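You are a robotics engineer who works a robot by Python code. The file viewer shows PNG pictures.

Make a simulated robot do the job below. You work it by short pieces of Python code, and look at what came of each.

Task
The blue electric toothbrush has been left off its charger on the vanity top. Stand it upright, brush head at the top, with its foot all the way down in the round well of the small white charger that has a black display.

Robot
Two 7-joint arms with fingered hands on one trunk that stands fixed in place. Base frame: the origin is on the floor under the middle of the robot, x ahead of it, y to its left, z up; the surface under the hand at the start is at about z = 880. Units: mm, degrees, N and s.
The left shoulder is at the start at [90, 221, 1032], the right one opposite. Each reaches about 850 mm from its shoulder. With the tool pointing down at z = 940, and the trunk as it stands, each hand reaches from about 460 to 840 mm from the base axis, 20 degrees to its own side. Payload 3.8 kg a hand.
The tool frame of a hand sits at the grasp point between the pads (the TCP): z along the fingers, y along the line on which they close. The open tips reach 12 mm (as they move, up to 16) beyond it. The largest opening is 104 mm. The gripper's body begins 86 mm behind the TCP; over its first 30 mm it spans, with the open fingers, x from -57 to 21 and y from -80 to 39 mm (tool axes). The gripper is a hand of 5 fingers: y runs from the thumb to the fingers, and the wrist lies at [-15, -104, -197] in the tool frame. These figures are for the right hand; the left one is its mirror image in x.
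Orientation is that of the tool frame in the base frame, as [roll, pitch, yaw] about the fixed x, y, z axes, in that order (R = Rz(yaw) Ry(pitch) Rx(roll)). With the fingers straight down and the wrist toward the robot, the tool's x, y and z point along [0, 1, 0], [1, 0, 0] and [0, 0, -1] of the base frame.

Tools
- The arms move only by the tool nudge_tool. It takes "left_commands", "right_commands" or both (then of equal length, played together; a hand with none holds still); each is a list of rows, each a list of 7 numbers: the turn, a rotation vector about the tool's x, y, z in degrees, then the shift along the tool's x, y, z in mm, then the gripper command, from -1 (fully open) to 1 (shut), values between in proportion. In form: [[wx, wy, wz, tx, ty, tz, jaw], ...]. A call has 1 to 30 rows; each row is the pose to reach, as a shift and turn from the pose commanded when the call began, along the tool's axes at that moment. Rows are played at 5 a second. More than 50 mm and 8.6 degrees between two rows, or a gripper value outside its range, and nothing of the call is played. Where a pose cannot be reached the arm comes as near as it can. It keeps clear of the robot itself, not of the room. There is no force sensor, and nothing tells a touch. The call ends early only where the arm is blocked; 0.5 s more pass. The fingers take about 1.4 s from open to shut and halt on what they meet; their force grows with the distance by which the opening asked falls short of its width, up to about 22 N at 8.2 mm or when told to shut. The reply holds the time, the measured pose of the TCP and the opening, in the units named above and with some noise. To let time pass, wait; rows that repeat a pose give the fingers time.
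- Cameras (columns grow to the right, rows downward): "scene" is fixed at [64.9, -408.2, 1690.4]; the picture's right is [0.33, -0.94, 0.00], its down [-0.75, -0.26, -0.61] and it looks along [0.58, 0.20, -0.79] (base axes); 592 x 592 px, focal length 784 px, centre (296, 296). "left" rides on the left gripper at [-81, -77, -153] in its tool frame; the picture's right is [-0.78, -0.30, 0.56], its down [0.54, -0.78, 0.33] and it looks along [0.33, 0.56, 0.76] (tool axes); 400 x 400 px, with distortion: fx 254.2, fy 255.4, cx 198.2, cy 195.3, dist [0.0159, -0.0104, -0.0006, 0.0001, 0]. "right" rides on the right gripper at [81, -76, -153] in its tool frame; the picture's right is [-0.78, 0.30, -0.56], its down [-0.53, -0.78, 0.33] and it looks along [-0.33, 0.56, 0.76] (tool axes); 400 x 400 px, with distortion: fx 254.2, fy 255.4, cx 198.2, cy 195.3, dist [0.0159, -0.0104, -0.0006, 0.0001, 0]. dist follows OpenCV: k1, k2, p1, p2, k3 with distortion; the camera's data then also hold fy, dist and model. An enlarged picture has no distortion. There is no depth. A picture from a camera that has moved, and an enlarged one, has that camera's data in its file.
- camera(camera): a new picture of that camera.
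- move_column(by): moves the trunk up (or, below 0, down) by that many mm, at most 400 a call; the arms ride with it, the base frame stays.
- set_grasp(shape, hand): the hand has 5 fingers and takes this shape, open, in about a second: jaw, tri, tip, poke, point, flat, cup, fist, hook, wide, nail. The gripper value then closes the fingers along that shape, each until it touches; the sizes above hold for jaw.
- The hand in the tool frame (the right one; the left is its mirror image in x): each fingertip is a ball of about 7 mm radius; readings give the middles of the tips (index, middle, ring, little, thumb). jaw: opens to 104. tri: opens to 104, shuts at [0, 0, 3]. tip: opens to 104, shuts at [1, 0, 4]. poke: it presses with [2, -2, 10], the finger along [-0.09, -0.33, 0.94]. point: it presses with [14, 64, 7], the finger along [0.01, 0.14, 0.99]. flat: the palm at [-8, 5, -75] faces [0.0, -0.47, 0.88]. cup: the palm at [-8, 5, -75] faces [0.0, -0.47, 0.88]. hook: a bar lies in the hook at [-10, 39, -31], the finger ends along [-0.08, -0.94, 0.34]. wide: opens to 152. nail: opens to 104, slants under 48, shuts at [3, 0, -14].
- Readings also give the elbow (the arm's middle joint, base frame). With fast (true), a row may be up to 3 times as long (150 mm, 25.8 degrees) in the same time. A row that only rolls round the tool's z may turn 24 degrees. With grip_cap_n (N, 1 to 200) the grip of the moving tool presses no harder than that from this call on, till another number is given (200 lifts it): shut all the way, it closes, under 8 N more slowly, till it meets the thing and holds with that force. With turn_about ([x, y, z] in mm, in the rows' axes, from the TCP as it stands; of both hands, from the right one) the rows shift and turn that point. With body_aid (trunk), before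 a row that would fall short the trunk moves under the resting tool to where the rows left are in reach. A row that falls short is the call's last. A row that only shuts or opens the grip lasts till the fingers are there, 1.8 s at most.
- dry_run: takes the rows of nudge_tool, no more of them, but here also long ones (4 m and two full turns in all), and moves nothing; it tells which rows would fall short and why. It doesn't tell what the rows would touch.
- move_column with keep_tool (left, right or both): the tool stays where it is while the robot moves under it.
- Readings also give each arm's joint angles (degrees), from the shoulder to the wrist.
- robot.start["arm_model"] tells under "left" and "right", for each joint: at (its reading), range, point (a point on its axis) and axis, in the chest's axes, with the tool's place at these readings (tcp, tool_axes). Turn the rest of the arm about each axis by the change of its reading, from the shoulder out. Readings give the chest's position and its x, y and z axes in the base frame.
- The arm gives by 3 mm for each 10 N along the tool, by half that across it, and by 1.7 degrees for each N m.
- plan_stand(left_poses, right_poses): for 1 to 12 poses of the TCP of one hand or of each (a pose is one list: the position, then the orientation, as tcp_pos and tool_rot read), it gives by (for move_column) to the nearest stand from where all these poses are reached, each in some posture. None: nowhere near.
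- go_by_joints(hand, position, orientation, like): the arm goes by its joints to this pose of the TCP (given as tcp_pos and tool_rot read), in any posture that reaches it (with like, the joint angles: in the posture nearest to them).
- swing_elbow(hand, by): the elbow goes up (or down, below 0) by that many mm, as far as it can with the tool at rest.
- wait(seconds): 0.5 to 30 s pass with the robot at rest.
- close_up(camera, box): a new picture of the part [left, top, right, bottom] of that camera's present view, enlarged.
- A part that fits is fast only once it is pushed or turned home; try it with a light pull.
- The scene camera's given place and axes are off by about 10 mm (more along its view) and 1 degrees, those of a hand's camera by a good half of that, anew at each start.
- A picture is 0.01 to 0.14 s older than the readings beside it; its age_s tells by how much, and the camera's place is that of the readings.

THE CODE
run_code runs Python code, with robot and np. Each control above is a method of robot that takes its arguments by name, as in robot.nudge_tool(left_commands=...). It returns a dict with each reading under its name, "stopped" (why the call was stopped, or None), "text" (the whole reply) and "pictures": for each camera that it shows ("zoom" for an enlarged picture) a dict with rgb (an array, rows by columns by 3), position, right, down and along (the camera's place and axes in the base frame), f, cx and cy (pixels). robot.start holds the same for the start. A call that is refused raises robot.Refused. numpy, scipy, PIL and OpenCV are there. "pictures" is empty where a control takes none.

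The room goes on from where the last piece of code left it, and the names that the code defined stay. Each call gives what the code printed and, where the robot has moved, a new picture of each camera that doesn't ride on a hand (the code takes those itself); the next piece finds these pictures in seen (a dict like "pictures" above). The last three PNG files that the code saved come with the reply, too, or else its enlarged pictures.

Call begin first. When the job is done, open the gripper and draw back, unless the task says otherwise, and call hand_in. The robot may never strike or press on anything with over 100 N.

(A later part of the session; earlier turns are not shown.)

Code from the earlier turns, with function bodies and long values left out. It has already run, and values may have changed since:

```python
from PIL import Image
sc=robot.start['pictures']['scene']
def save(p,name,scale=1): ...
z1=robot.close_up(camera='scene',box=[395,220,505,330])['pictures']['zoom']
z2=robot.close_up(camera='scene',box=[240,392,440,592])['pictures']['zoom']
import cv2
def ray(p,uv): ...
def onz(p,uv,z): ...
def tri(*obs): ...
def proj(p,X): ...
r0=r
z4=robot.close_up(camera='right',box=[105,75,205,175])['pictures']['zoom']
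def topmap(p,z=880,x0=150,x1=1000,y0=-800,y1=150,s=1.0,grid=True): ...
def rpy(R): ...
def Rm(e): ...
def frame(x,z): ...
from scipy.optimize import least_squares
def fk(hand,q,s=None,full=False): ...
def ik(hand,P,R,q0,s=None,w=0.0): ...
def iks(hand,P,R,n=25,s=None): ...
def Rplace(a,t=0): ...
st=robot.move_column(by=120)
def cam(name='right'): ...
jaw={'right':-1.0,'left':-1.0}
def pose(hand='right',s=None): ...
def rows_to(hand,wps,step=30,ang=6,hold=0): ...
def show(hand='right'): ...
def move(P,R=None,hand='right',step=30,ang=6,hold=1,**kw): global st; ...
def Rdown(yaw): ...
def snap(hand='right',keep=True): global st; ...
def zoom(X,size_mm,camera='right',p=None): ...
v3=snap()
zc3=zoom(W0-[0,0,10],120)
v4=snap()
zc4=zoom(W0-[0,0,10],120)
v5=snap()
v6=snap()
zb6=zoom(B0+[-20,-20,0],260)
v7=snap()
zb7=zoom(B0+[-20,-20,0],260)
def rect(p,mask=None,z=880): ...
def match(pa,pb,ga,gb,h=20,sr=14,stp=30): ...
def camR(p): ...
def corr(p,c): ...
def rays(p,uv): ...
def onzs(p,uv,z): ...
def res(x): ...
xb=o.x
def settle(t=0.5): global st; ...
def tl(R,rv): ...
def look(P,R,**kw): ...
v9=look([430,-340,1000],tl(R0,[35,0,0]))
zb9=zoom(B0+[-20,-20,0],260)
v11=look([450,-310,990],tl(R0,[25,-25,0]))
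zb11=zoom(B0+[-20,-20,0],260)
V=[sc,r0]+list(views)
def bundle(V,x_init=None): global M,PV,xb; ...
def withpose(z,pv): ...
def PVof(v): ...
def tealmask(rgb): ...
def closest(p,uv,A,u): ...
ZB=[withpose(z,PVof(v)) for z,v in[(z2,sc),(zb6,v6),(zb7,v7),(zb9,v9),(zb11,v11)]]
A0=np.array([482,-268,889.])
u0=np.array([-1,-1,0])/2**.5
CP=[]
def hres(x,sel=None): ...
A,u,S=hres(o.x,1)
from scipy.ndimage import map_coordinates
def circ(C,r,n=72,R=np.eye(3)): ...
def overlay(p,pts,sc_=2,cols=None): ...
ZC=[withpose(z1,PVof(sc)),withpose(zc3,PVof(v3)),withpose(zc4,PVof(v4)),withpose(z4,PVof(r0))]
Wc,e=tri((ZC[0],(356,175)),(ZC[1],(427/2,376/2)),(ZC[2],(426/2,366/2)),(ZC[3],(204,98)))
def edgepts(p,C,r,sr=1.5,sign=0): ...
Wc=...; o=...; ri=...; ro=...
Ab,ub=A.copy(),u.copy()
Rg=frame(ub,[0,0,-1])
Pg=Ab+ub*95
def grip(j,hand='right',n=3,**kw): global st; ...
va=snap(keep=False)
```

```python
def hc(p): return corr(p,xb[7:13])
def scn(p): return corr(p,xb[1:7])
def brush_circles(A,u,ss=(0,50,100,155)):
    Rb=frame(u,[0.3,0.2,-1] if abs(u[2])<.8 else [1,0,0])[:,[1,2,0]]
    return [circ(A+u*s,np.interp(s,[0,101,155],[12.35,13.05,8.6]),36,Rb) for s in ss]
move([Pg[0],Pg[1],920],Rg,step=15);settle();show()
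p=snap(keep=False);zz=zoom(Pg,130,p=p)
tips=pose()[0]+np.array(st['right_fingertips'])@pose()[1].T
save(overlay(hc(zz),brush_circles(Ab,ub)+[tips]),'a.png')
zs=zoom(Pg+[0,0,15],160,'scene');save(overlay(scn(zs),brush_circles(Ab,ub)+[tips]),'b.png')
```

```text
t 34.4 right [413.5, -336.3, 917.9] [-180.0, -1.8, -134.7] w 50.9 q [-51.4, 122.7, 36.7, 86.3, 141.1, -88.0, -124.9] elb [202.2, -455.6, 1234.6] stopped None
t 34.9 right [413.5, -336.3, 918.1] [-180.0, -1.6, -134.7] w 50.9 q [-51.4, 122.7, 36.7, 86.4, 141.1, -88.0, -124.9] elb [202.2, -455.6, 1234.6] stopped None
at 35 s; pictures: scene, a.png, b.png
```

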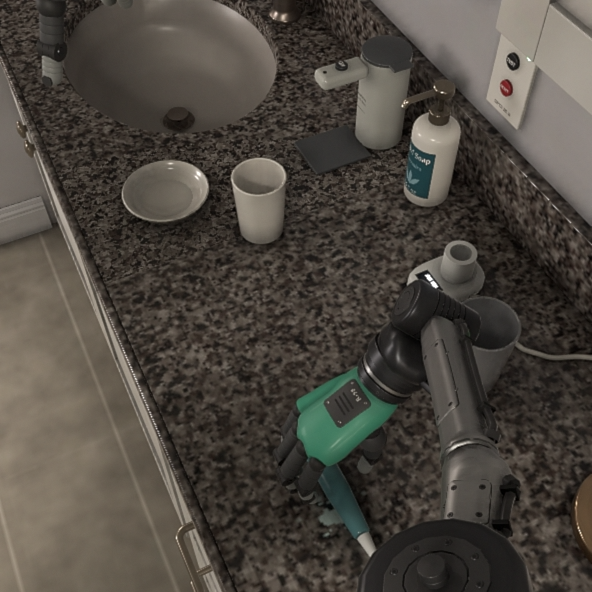

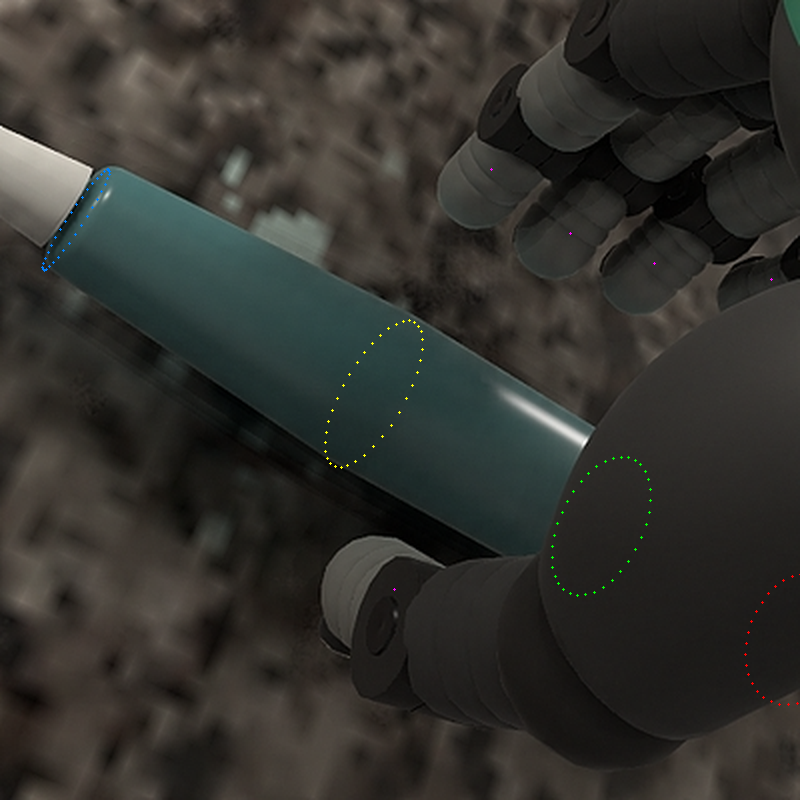

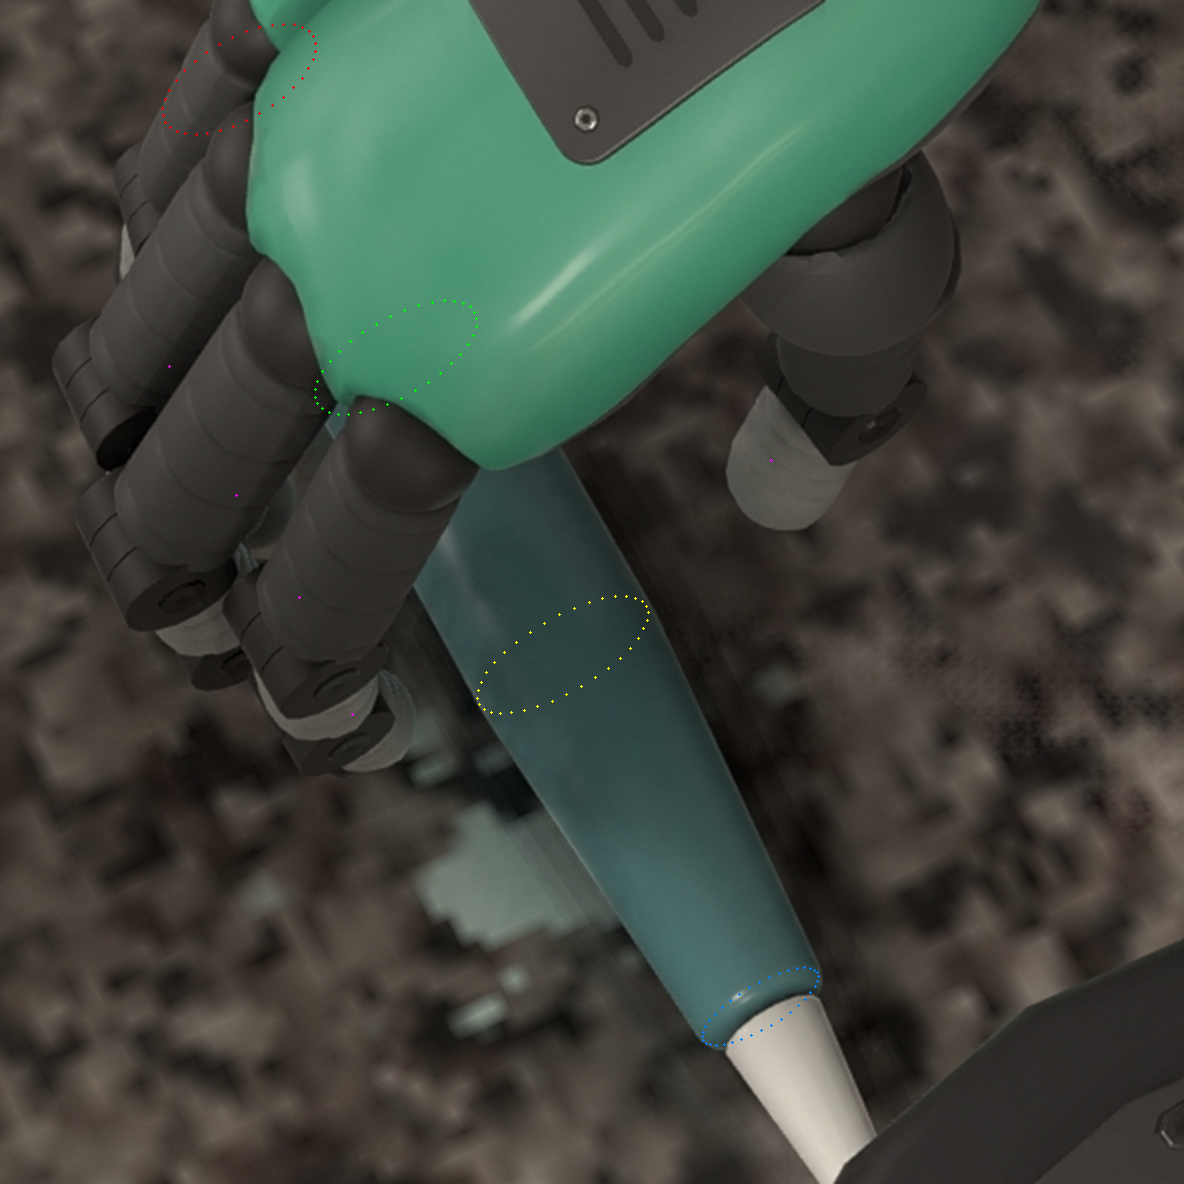

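```python
move([Pg[0],Pg[1],893.5],Rg,step=6);settle();show()
print('handle in tool',pose()[1].T@(Pg-pose()[0]))
```

```text
t 36.3 right [415.9, -336.4, 892.5] [179.5, -2.1, -134.7] w 50.9 q [-55.4, 124.3, 36.9, 84.5, 141.4, -85.8, -126.5] elb [216.3, -451.5, 1229.4] stopped None
t 36.8 right [415.7, -336.5, 892.5] [179.5, -2.1, -134.7] w 50.9 q [-55.3, 124.2, 36.9, 84.6, 141.4, -85.8, -126.5] elb [215.4, -451.7, 1230.0] stopped None
handle in tool [-0.39  0.79  0.7 ]
at 37 s; pictures: scene
```

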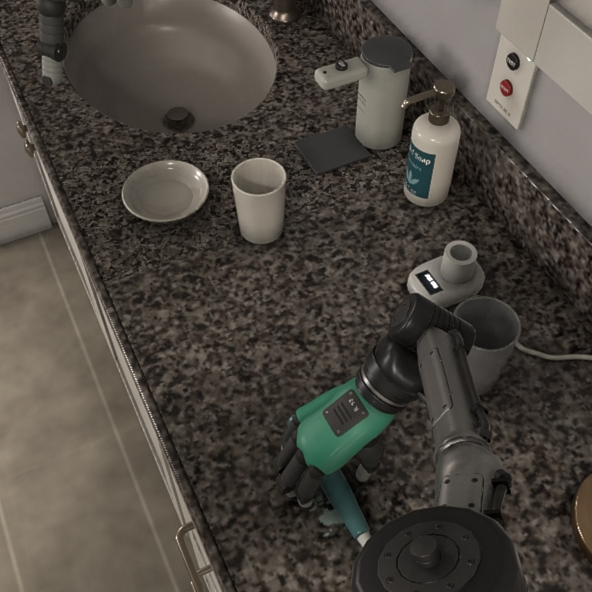

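```python
e=np.array([Pg[0],Pg[1],893.2])-pose()[0];print(e)
if np.linalg.norm(e)>0.9: move([Pg[0],Pg[1],893.2],Rg,step=6)
grip(0.3,n=2)
grip(1.0,n=4,grip_cap_n=7);show()
p=snap(keep=False);zz=zoom(Pg,130,p=p)
tips=pose()[0]+np.array(st['right_fingertips'])@pose()[1].T
save(overlay(hc(zz),brush_circles(Ab,ub)+[tips]),'a.png')
zs=zoom(Pg+[0,0,15],160,'scene');save(overlay(scn(zs),brush_circles(Ab,ub)+[tips],1),'b.png')
```

```text
[-0.3   0.82  0.7 ]
t 37.3 right [416.1, -335.7, 894.2] [-179.7, -2.0, -134.6] w 50.9 q [-54.8, 123.9, 36.8, 85.5, 140.7, -85.1, -126.0] elb [215.4, -453.4, 1228.9] stopped None
0.3 37.5 [[5.8, 25.4, 3.6], [-11.2, 25.4, 4.2], [-26.8, 26.0, 0.3], [-43.4, 27.8, -12.1], [0.4, -26.1, 2.5]] None
1.0 16.2 [[5.1, 14.6, 4.1], [-12.4, 14.0, 5.4], [-26.5, 16.9, 0.5], [-42.9, 9.7, -13.6], [0.7, -19.8, 3.2]] None
t 40.6 right [416.3, -335.5, 894.2] [-179.7, -2.0, -134.6] w 16.2 q [-54.8, 123.9, 36.8, 85.4, 140.8, -85.1, -126.1] elb [215.4, -453.4, 1228.9] stopped None
at 41 s; pictures: scene, a.png, b.png
```

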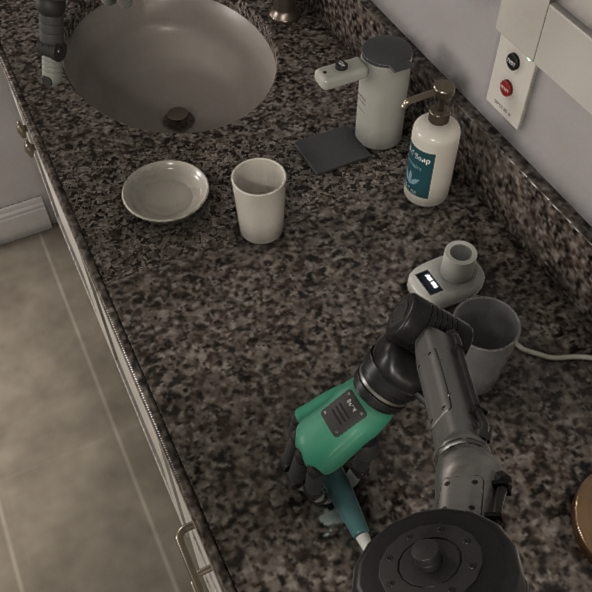

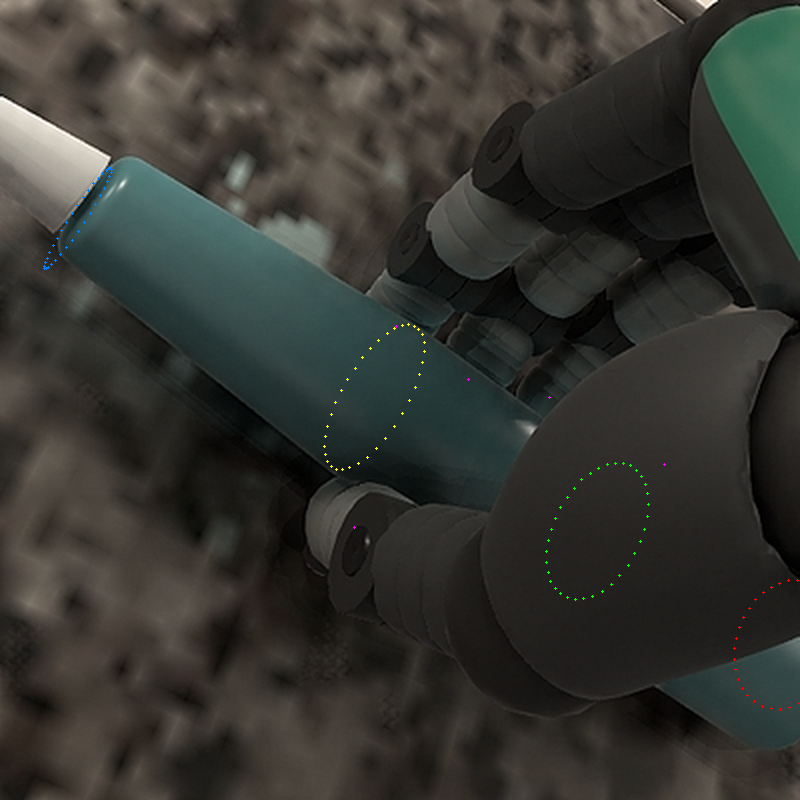

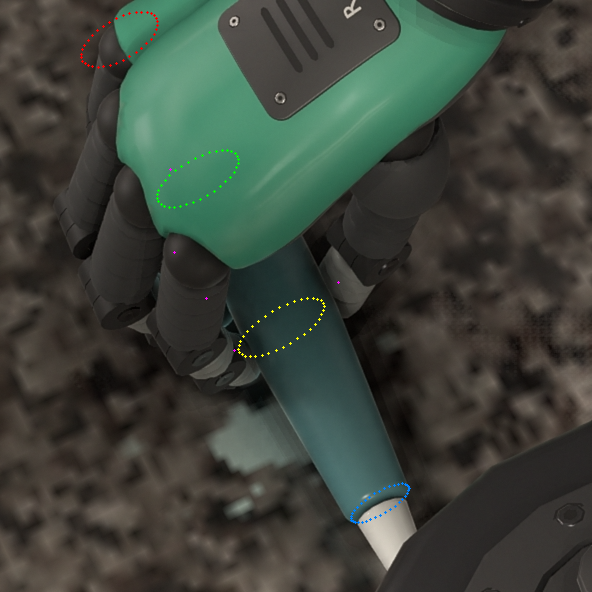

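```python
prof=lambda s: np.interp(s,[0,101,155],[12.35,13.05,8.6])
def contours(p,A,u,tol=9):
    m=tealmask(p['rgb'])
    # fill highlight
    m=cv2.morphologyEx(m,cv2.MORPH_CLOSE,np.ones((5,5)))
    cs=[c[:,0].astype(float)+.5 for c in cv2.findContours(m,cv2.RETR_EXTERNAL,cv2.CHAIN_APPROX_NONE)[0] if len(c)>40]
    c=np.vstack(cs);W=m.shape[0]
    c=c[(c>2).all(1)&(c<W-2).all(1)]
    s,d=closest(p,c,A,u);return c[(np.abs(d)<13+tol)&(s>-20)&(s<175)]
def fitbrush(ps,A,u,s_fix=True):
    A=A.copy();u=u.copy()
    cs=[contours(p,A,u) for p in ps]
    for fs in(2,1,.4,.25):
        B=frame(u,[0.3,0.2,-1] if abs(u[2])<.8 else [1,0,0])
        def g(x):
            uu=u+B[:,1]*x[2]+B[:,2]*x[3];uu/=np.linalg.norm(uu)
            return A+u*90+B[:,1]*x[0]+B[:,2]*x[1]-uu*90,uu
        ks=[]
        for p,c in zip(ps,cs):
            s,d=closest(p,c,A,u);ks.append((s>6)&(s<148)&(np.abs(np.abs(d)-prof(s))<4*fs+.3))
        def f(x):
            a,uu=g(x);r=[]
            for p,c,k in zip(ps,cs,ks):
                s,d=closest(p,c[k],a,uu);r.append(np.abs(d)-prof(s))
            return np.concatenate(r)
        o=least_squares(f,np.zeros(4),loss='cauchy',f_scale=fs);A,u=g(o.x)
    print('n',[int(k.sum()) for k in ks],'med',np.median(np.abs(o.fun)).round(2))
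    return A,u
def intool(A,u):
    P,R=pose();a=R.T@(A-P);v=R.T@u;print('foot in tool',a,'axis',v*100,'at tcp',a+v*(-a[0]/v[0]));return a,v
A1,u1=fitbrush([hc(zz),scn(zs)],Ab,ub);intool(A1,u1)
grip(1.0,n=4,grip_cap_n=20)
zz=zoom(Pg,170);zs=zoom(Pg+[0,0,15],160,'scene')
A1,u1=fitbrush([hc(zz),scn(zs)],A1,u1);intool(A1,u1)
tips=pose()[0]+np.array(st['right_fingertips'])@pose()[1].T
save(overlay(hc(zz),brush_circles(A1,u1)+[tips]),'a.png');save(overlay(scn(zs),brush_circles(A1,u1)+[tips],1),'b.png')
```

```text
n [324, 457] med 0.28
foot in tool [-94.18  -6.36   1.86] axis [99.82  5.44 -2.33] at tcp [ 0.   -1.23 -0.34]
1.0 14.2 [[4.6, 15.5, 4.1], [-9.9, 13.9, 4.9], [-27.3, 15.0, -0.3], [-41.8, 9.8, -11.4], [1.1, -17.8, 3.1]] None
n [263, 413] med 0.36
foot in tool [-93.91 -10.34   0.81] axis [99.43 10.44 -2.18] at tcp [ 0.   -0.48 -1.25]
at 42 s; pictures: scene, a.png, b.png
```

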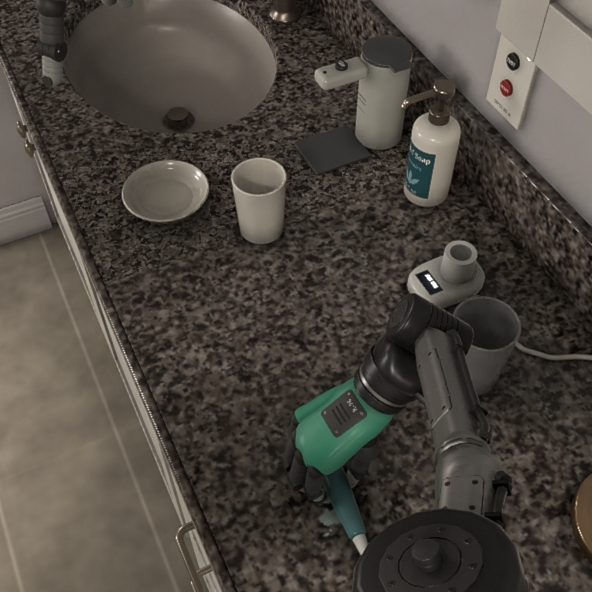

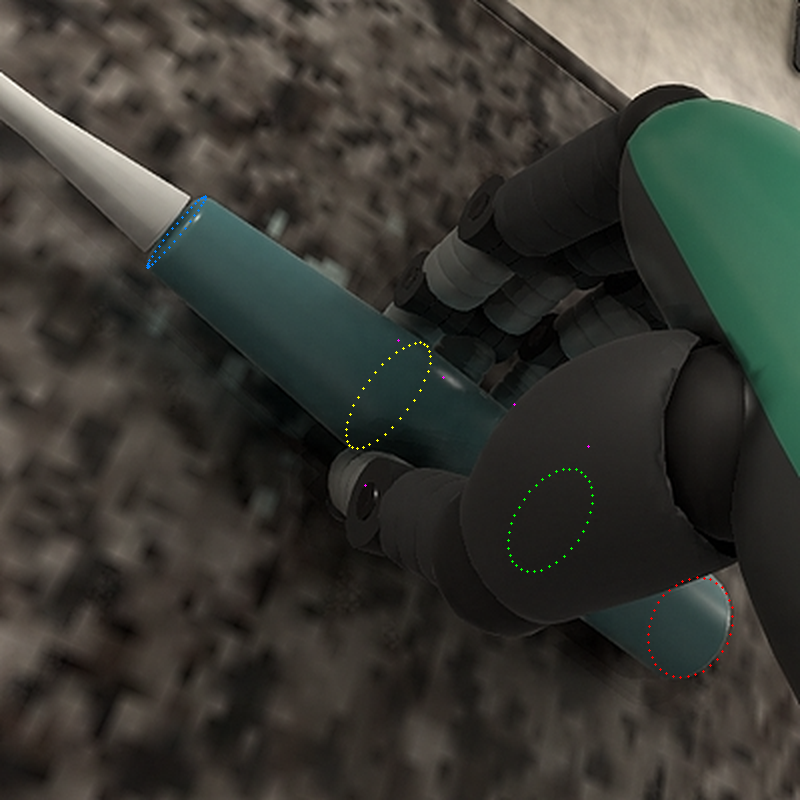

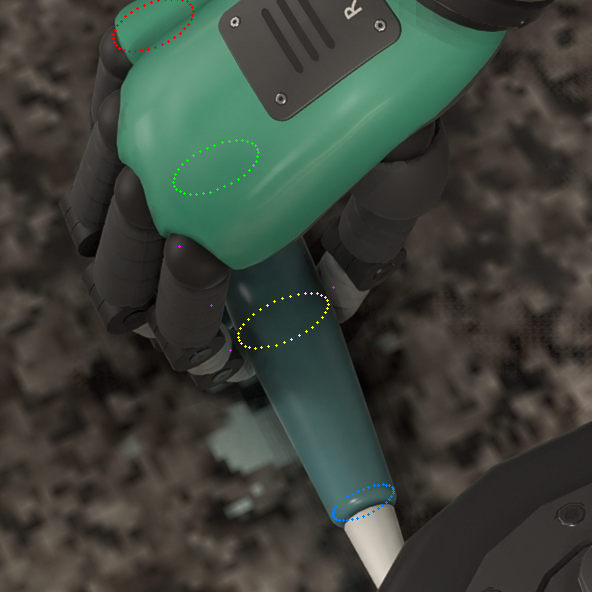

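```python
bt=intool(A1,u1)
def measure(size=170,ssize=170,use_scene=True,pics=True):
    global bt,A1,u1,zz,zs
    P,R=pose();A_=P+R@bt[0];u_=R@bt[1]
    zz=zoom(A_+u_*80,size);ps=[hc(zz)]
    if use_scene: zs=zoom(A_+u_*80,ssize,'scene');ps.append(scn(zs))
    A1,u1=fitbrush(ps,A_,u_);bt=intool(A1,u1)
    print('foot',A1,'axis',u1*100)
    if pics:
        for n,p in zip('ab',ps): save(overlay(p,brush_circles(A1,u1),2 if n=='a' else 1),n+'.png')
P,R=pose()
move(P+[0,0,25],R,step=6);settle();measure(pics=False)
move(P+[0,0,90],R,step=12);settle(1.5);measure();print(st['right_fingertips'])
```

```text
foot in tool [-93.91 -10.34   0.81] axis [99.43 10.44 -2.18] at tcp [ 0.   -0.48 -1.25]
t 43.2 right [413.4, -332.4, 920.6] [-179.7, -2.0, -134.6] w 14.0 q [-51.1, 122.8, 37.1, 87.0, 140.7, -87.8, -123.9] elb [204.2, -458.3, 1235.9] stopped None
n [255, 387] med 0.29
foot in tool [-93.65 -11.27   4.83] axis [99.43  9.11 -5.57] at tcp [ 0.   -2.69 -0.42]
foot [ 487.13 -274.04  912.08] axis [-76.24 -64.06   9.18]
t 45.4 right [419.0, -335.0, 983.3] [-179.6, -1.7, -134.6] w 13.9 q [-44.3, 121.8, 38.8, 86.5, 141.9, -95.3, -120.7] elb [189.5, -458.5, 1254.8] stopped None
n [254, 352] med 0.2
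foot in tool [-93.85  -8.88   4.17] axis [99.75  5.64 -4.36] at tcp [ 0.   -3.58  0.06]
foot [ 491.03 -274.65  976.21] axis [-73.95 -66.92   7.28]
[[7.5, 12.3, 3.7], [-11.7, 13.1, 3.4], [-26.5, 15.6, 0.5], [-42.1, 9.5, -11.8], [-0.2, -19.2, 2.9]]
at 47 s; pictures: scene, a.png, b.png
```

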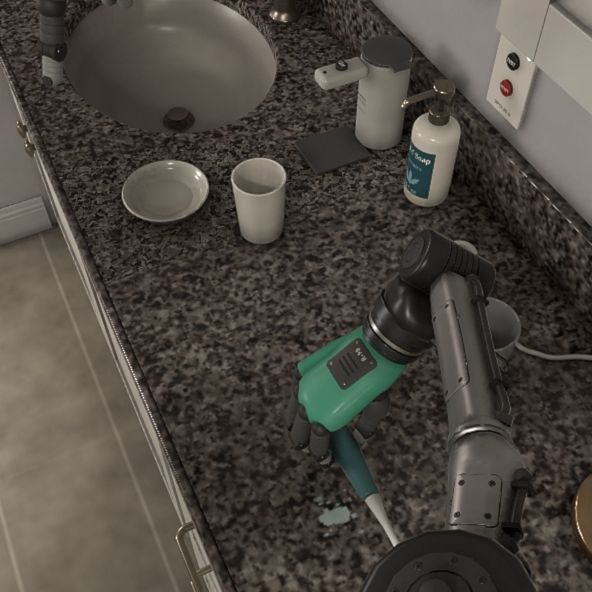

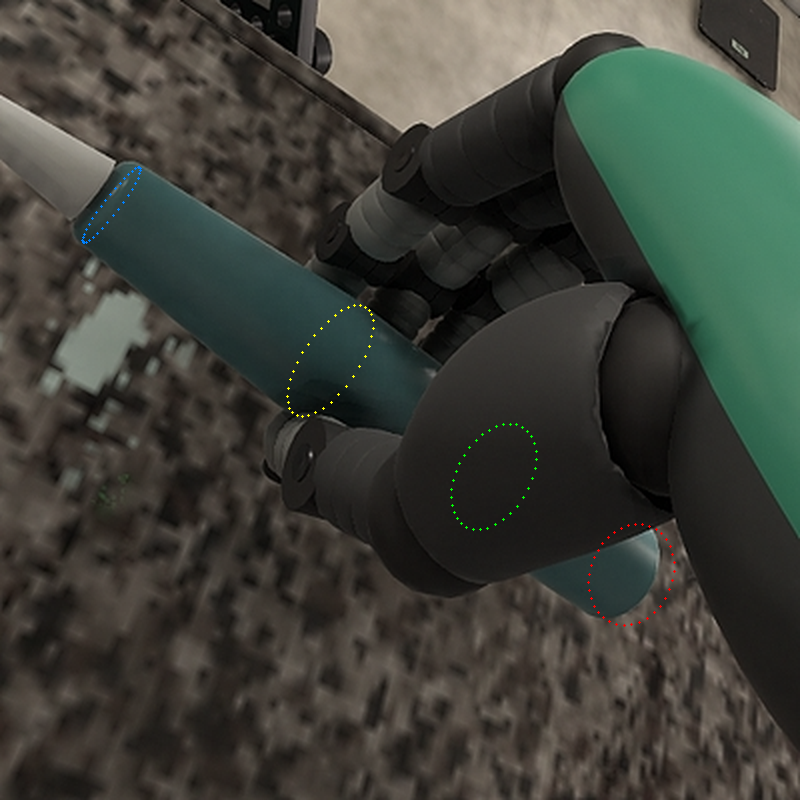

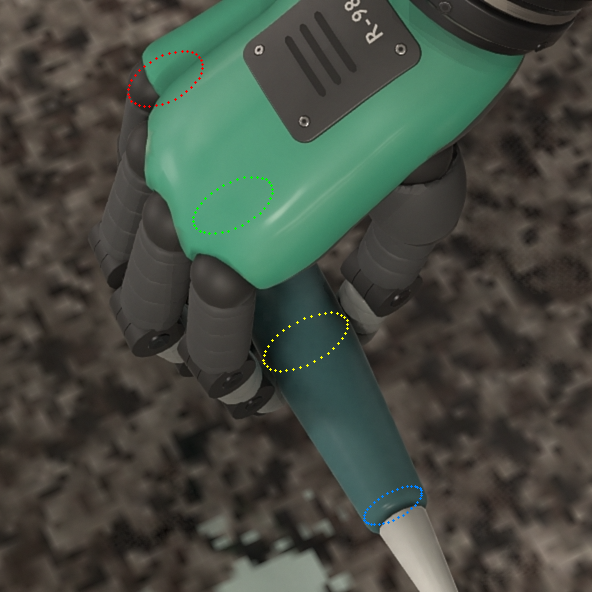

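```python
def sdf_rays(p,uv,A,u,L=155.5,fil=1.5):
    d=rays(p,uv);d/=np.linalg.norm(d,axis=1)[:,None];w=p['position']-A
    b=d@u;s0=np.clip((w@u-b*(d@w))/(1-b*b),0,L)
    t0=((A+s0[:,None]*u-p['position'])*d).sum(1)
    T=t0[:,None]+np.arange(-16,16.1,.5)[None]
    Xs=w+T[...,None]*d[:,None,:];s=Xs@u;rho=np.sqrt(np.maximum((Xs**2).sum(-1)-s*s,0))
    a=rho-prof(s)+fil;c=np.maximum(-s,s-L)+fil
    D=np.hypot(np.maximum(a,0),np.maximum(c,0))+np.minimum(np.maximum(a,c),0)-fil
    return D.min(1)
def fitbrush(ps,A,u,verbose=True):
    A=A.copy();u=u.copy()
    cs=[contours(p,A,u)[::2] for p in ps]
    for fs in(2,1,.4,.25):
        B=frame(u,[0.3,0.2,-1] if abs(u[2])<.8 else [1,0,0])
        def g(x):
            uu=u+B[:,1]*x[2]/100+B[:,2]*x[3]/100;uu/=np.linalg.norm(uu)
            return A+u*(90+x[4])+B[:,1]*x[0]+B[:,2]*x[1]-uu*90,uu
        ks=[np.abs(sdf_rays(p,c,A,u))<4*fs+.3 for p,c in zip(ps,cs)]
        def f(x):
            a,uu=g(x)
            return np.concatenate([sdf_rays(p,c[k],a,uu) for p,c,k in zip(ps,cs,ks)]+[x*0.02])
        o=least_squares(f,np.zeros(5),loss='cauchy',f_scale=fs,diff_step=None,max_nfev=20);A,u=g(o.x)
    if verbose: print('n',[int(k.sum()) for k in ks],'med',np.median(np.abs(o.fun)).round(2))
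    return A,u
print(fitbrush(ZB,Ab,ub),Ab,ub)
for i in range(3):
    settle(1.5);measure();print(st['t'],st['right_fingertips'])
```

```text
n [380, 248, 229, 197, 174] med 0.22
(array([ 481.54, -269.12,  888.36]), array([-0.7 , -0.71,  0.03])) [ 482.29 -268.29  888.86] [-0.7  -0.71  0.03]
n [188, 226] med 0.22
foot in tool [-92.33  -8.69   8.53] axis [99.52  5.98 -7.79] at tcp [ 0.   -3.14  1.31]
foot [ 489.76 -275.7   971.9 ] axis [-73.98 -66.43  10.69]
48.4 [[7.5, 12.3, 3.7], [-11.7, 13.1, 3.4], [-26.5, 15.6, 0.5], [-41.8, 9.2, -12.1], [-0.1, -18.4, 3.4]]
n [188, 228] med 0.23
foot in tool [-92.06  -9.36   8.29] axis [99.49  6.69 -7.56] at tcp [ 0.   -3.17  1.29]
foot [ 490.04 -276.37  972.15] axis [-74.47 -65.92  10.46]
49.9 [[7.5, 12.3, 3.7], [-11.7, 13.1, 3.4], [-26.5, 15.6, 0.5], [-41.8, 9.2, -12.1], [1.3, -18.2, 3.4]]
n [189, 258] med 0.24
foot in tool [-91.73 -12.06   7.6 ] axis [99.29  9.72 -6.83] at tcp [ 0.   -3.08  1.29]
foot [ 491.75 -278.48  972.87] axis [-76.5  -63.67   9.71]
51.4 [[5.7, 13.7, 3.2], [-11.7, 13.1, 3.4], [-26.5, 13.9, 0.2], [-41.8, 8.1, -13.2], [1.3, -18.2, 3.4]]
at 51 s; pictures: scene, a.png, b.png
```

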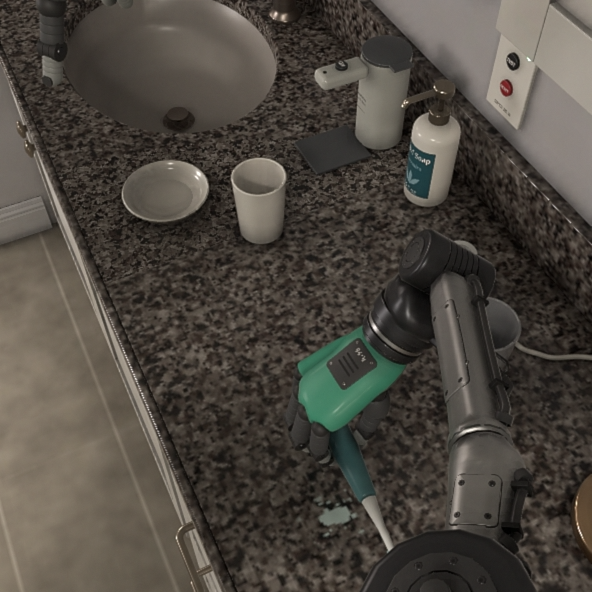

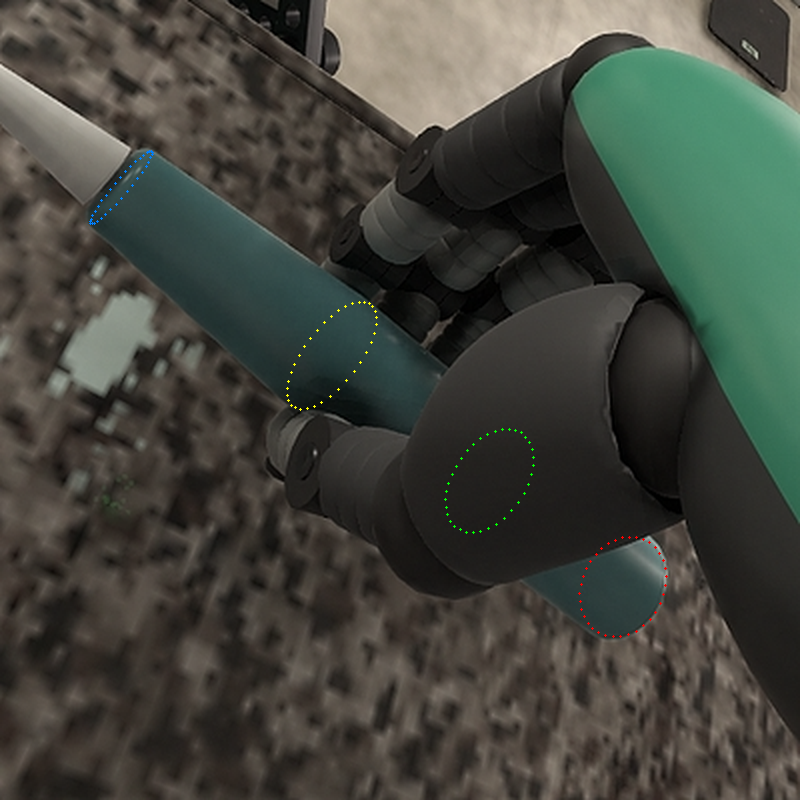

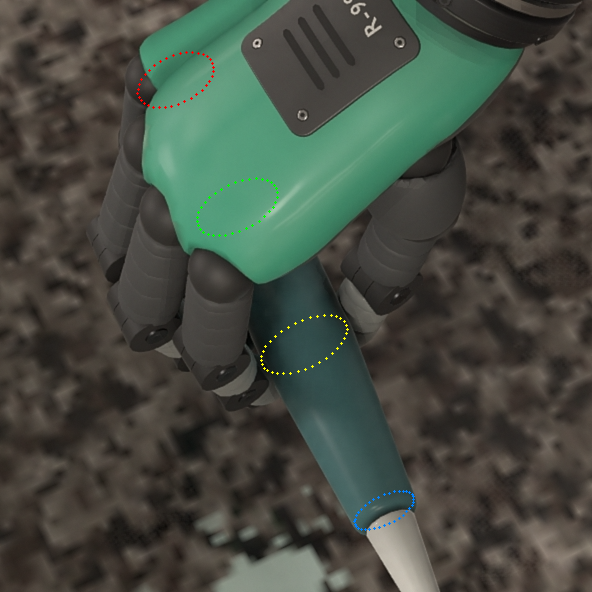

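```python
P,R=pose();move([P[0],P[1],915],R,step=12)
def track(n=6,dt=0.5):
    for i in range(n):
        settle(dt);P,R=pose();A_=P+R@bt[0];u_=R@bt[1]
        z=hc(robot.close_up(camera='right',box=[70,150,330,400])['pictures']['zoom']) if False else hc(robot.close_up(camera='right',box=[80,140,330,390])['pictures']['zoom'])
        c=contours(z,A_,u_);s,d=closest(z,c,A_,u_)
        def mid(a,b):
            k=(s>a)&(s<b);return (np.median(d[k&(d>7)])+np.median(d[k&(d<-7)]))/2
        k=(s>3)&(s<12)&(np.abs(d)>8)
        print(st['t'],'off@140 %.2f off@110 %.2f foot %.2f %.2f'%(mid(135,148),mid(105,120),d[k].min(),d[k].max()),'top %.1f'%np.median(s[(s>150)&(np.abs(d)<5)]),st['right_grip_width'],np.array(st['right_fingertips'])[:,1])
track(8)
grip(1.0,n=2,grip_cap_n=200)
track(8)
```

```text
t 53.3 right [418.9, -336.4, 914.2] [-179.5, -1.6, -134.6] w 2.8 q [-52.5, 122.8, 37.8, 85.6, 140.4, -87.8, -125.0] elb [206.4, -457.0, 1237.6] stopped None
53.8 off@140 nan off@110 nan foot -21.69 -20.11 top nan 0.1 [ 4.9  0.4  6.6  9.4 -2.3]
54.3 off@140 nan off@110 nan foot -21.61 -20.03 top nan 0.0 [ 5.4 -0.6  6.4  9.4 -2.3]
54.8 off@140 nan off@110 nan foot -21.66 -20.48 top nan 0.0 [ 5.4 -0.6  6.4  9.4 -2.3]
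55.3 off@140 nan off@110 nan foot -21.81 -21.58 top nan 0.0 [ 3.  -0.6  6.4  9.4 -1.4]
Traceback (most recent call last):
  File "code25", line 12, in <module>
    track(8)
    ~~~~~^^^
  File "code25", line 11, in track
    print(st['t'],'off@140 %.2f off@110 %.2f foot %.2f %.2f'%(mid(135,148),mid(105,120),d[k].min(),d[k].max()),'top %.1f'%np.median(s[(s>150)&(np.abs(d)<5)]),st['right_grip_width'],np.array(st['right_fingertips'])[:,1])
                                                                                        ~~~~~~~~^^
ValueError: zero-size array to reduction operation minimum which has no identity
at 56 s; pictures: scene, 138_zoom.png, 140_zoom.png, 142_zoom.png
```

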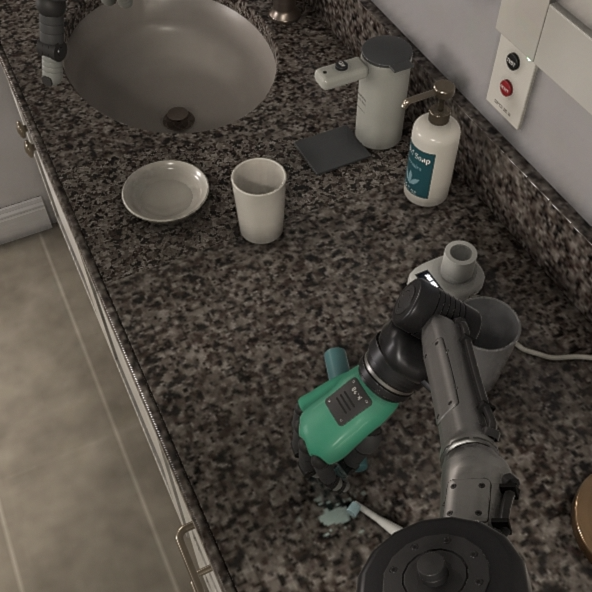

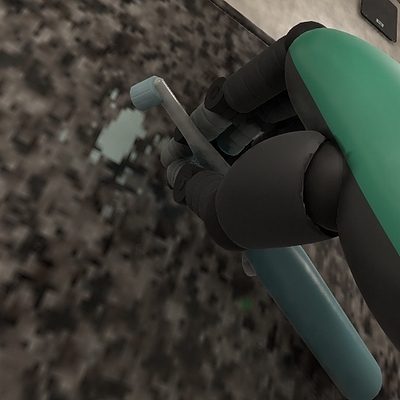

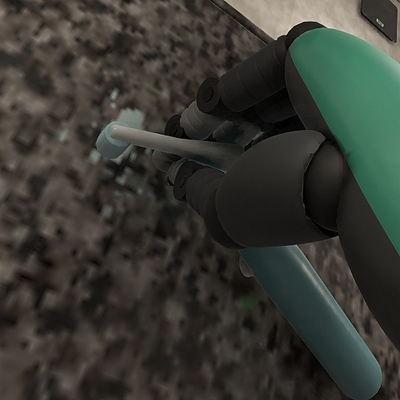

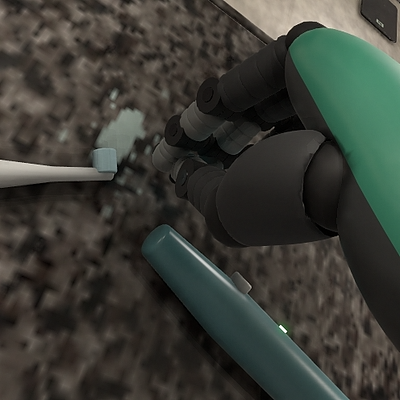

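```python
p=snap(keep=False);save(p,'a.png',2)
zs=robot.close_up(camera='scene',box=[260,330,500,570])['pictures']['zoom'];save(zs,'b.png')
import glob,os
print(sorted(glob.glob('*.png'),key=os.path.getmtime)[-16:])
```

```text
['c.png', 'a.png', 'b.png']
at 57 s; pictures: a.png, b.png
```

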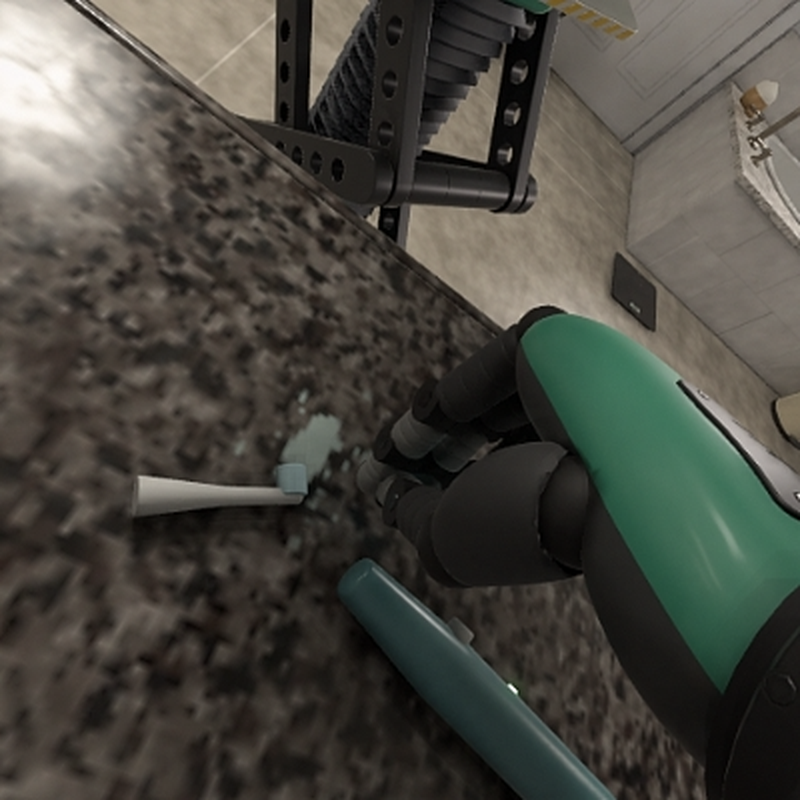

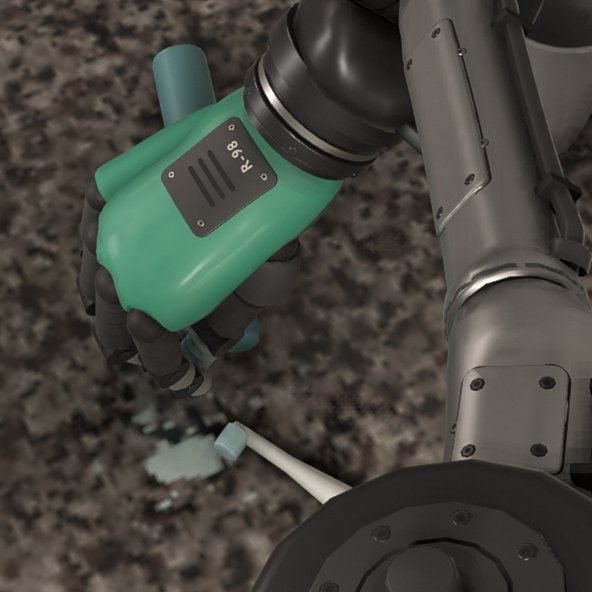

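```python
P,R=pose();move([P[0],P[1],1000],R,step=20);grip(-1.0,n=2,grip_cap_n=200);settle()
p=snap(keep=False);save(p,'a.png',2);pa=p
za=zoom([440,-340,885],130,p=p);save(za,'b.png',2)
zb=zoom([360,-390,885],130,p=p);save(zb,'c.png',2)
```

```text
t 58.2 right [417.9, -339.2, 1001.5] [-179.6, -1.6, -134.6] w 0.0 q [-42.9, 121.4, 39.9, 86.1, 142.0, -97.6, -119.7] elb [188.3, -459.4, 1256.6] stopped None
-1.0 102.9 [[6.2, 57.3, 2.3], [-11.2, 58.7, 4.1], [-27.6, 60.0, 0.4], [-42.1, 54.2, -16.8], [1.0, -59.6, 1.8]] None
at 60 s; pictures: scene, a.png, b.png, c.png
```

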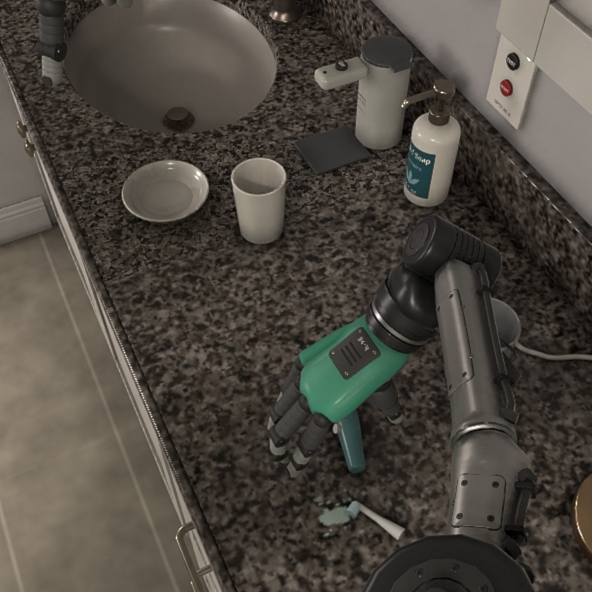

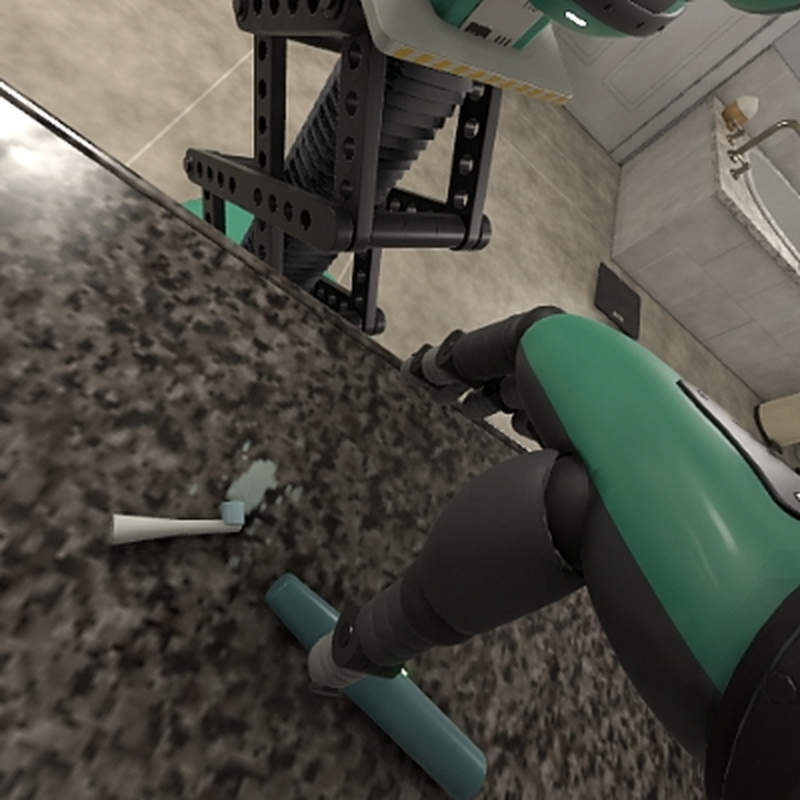

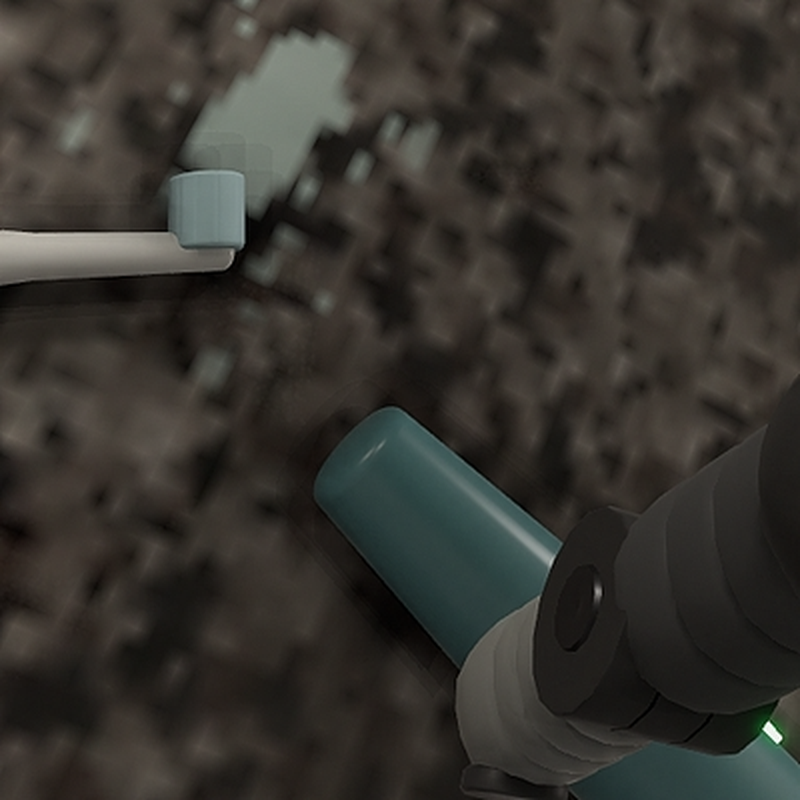

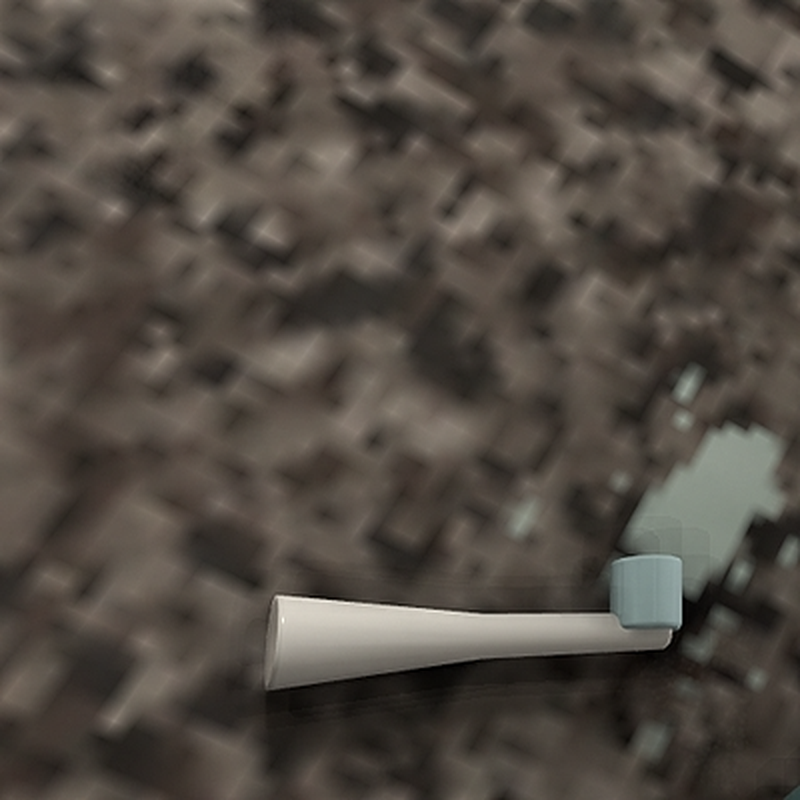

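```python
def crop(p,X,mm,n=400,gain=2.5):
    u_,v_=proj(p,np.array(X,float))[0];h=mm/2*p['f']/((np.array(X)-p['position'])@p['along'])
    im=Image.fromarray(p['rgb']).transform((n,n),Image.EXTENT,(u_-h,v_-h,u_+h,v_+h),Image.BICUBIC)
    return np.clip(np.array(im).astype(float)*gain,0,255).astype(np.uint8)
Xl=Ab+ub*80-[0,0,6]
ims=[crop(p,Xl,80) for p in ZB]+[crop(PVof(v5),Xl,80)]
save(np.vstack([np.hstack(ims[:3]),np.hstack(ims[3:])]),'a.png')
move([480,-380,1040],Rdown(200));settle()
zs=robot.close_up(camera='scene',box=[270,340,410,480])['pictures']['zoom'];save(zs,'b.png')
save(snap(keep=False),'c.png',2)
```

```text
t 61.7 right [479.4, -377.6, 1039.5] [-179.8, 0.1, -160.3] w 103.3 q [-44.9, 124.3, 41.1, 67.5, 149.8, -95.8, -108.4] elb [200.1, -454.2, 1261.3] stopped None
at 62 s; pictures: scene, a.png, b.png, c.png
```

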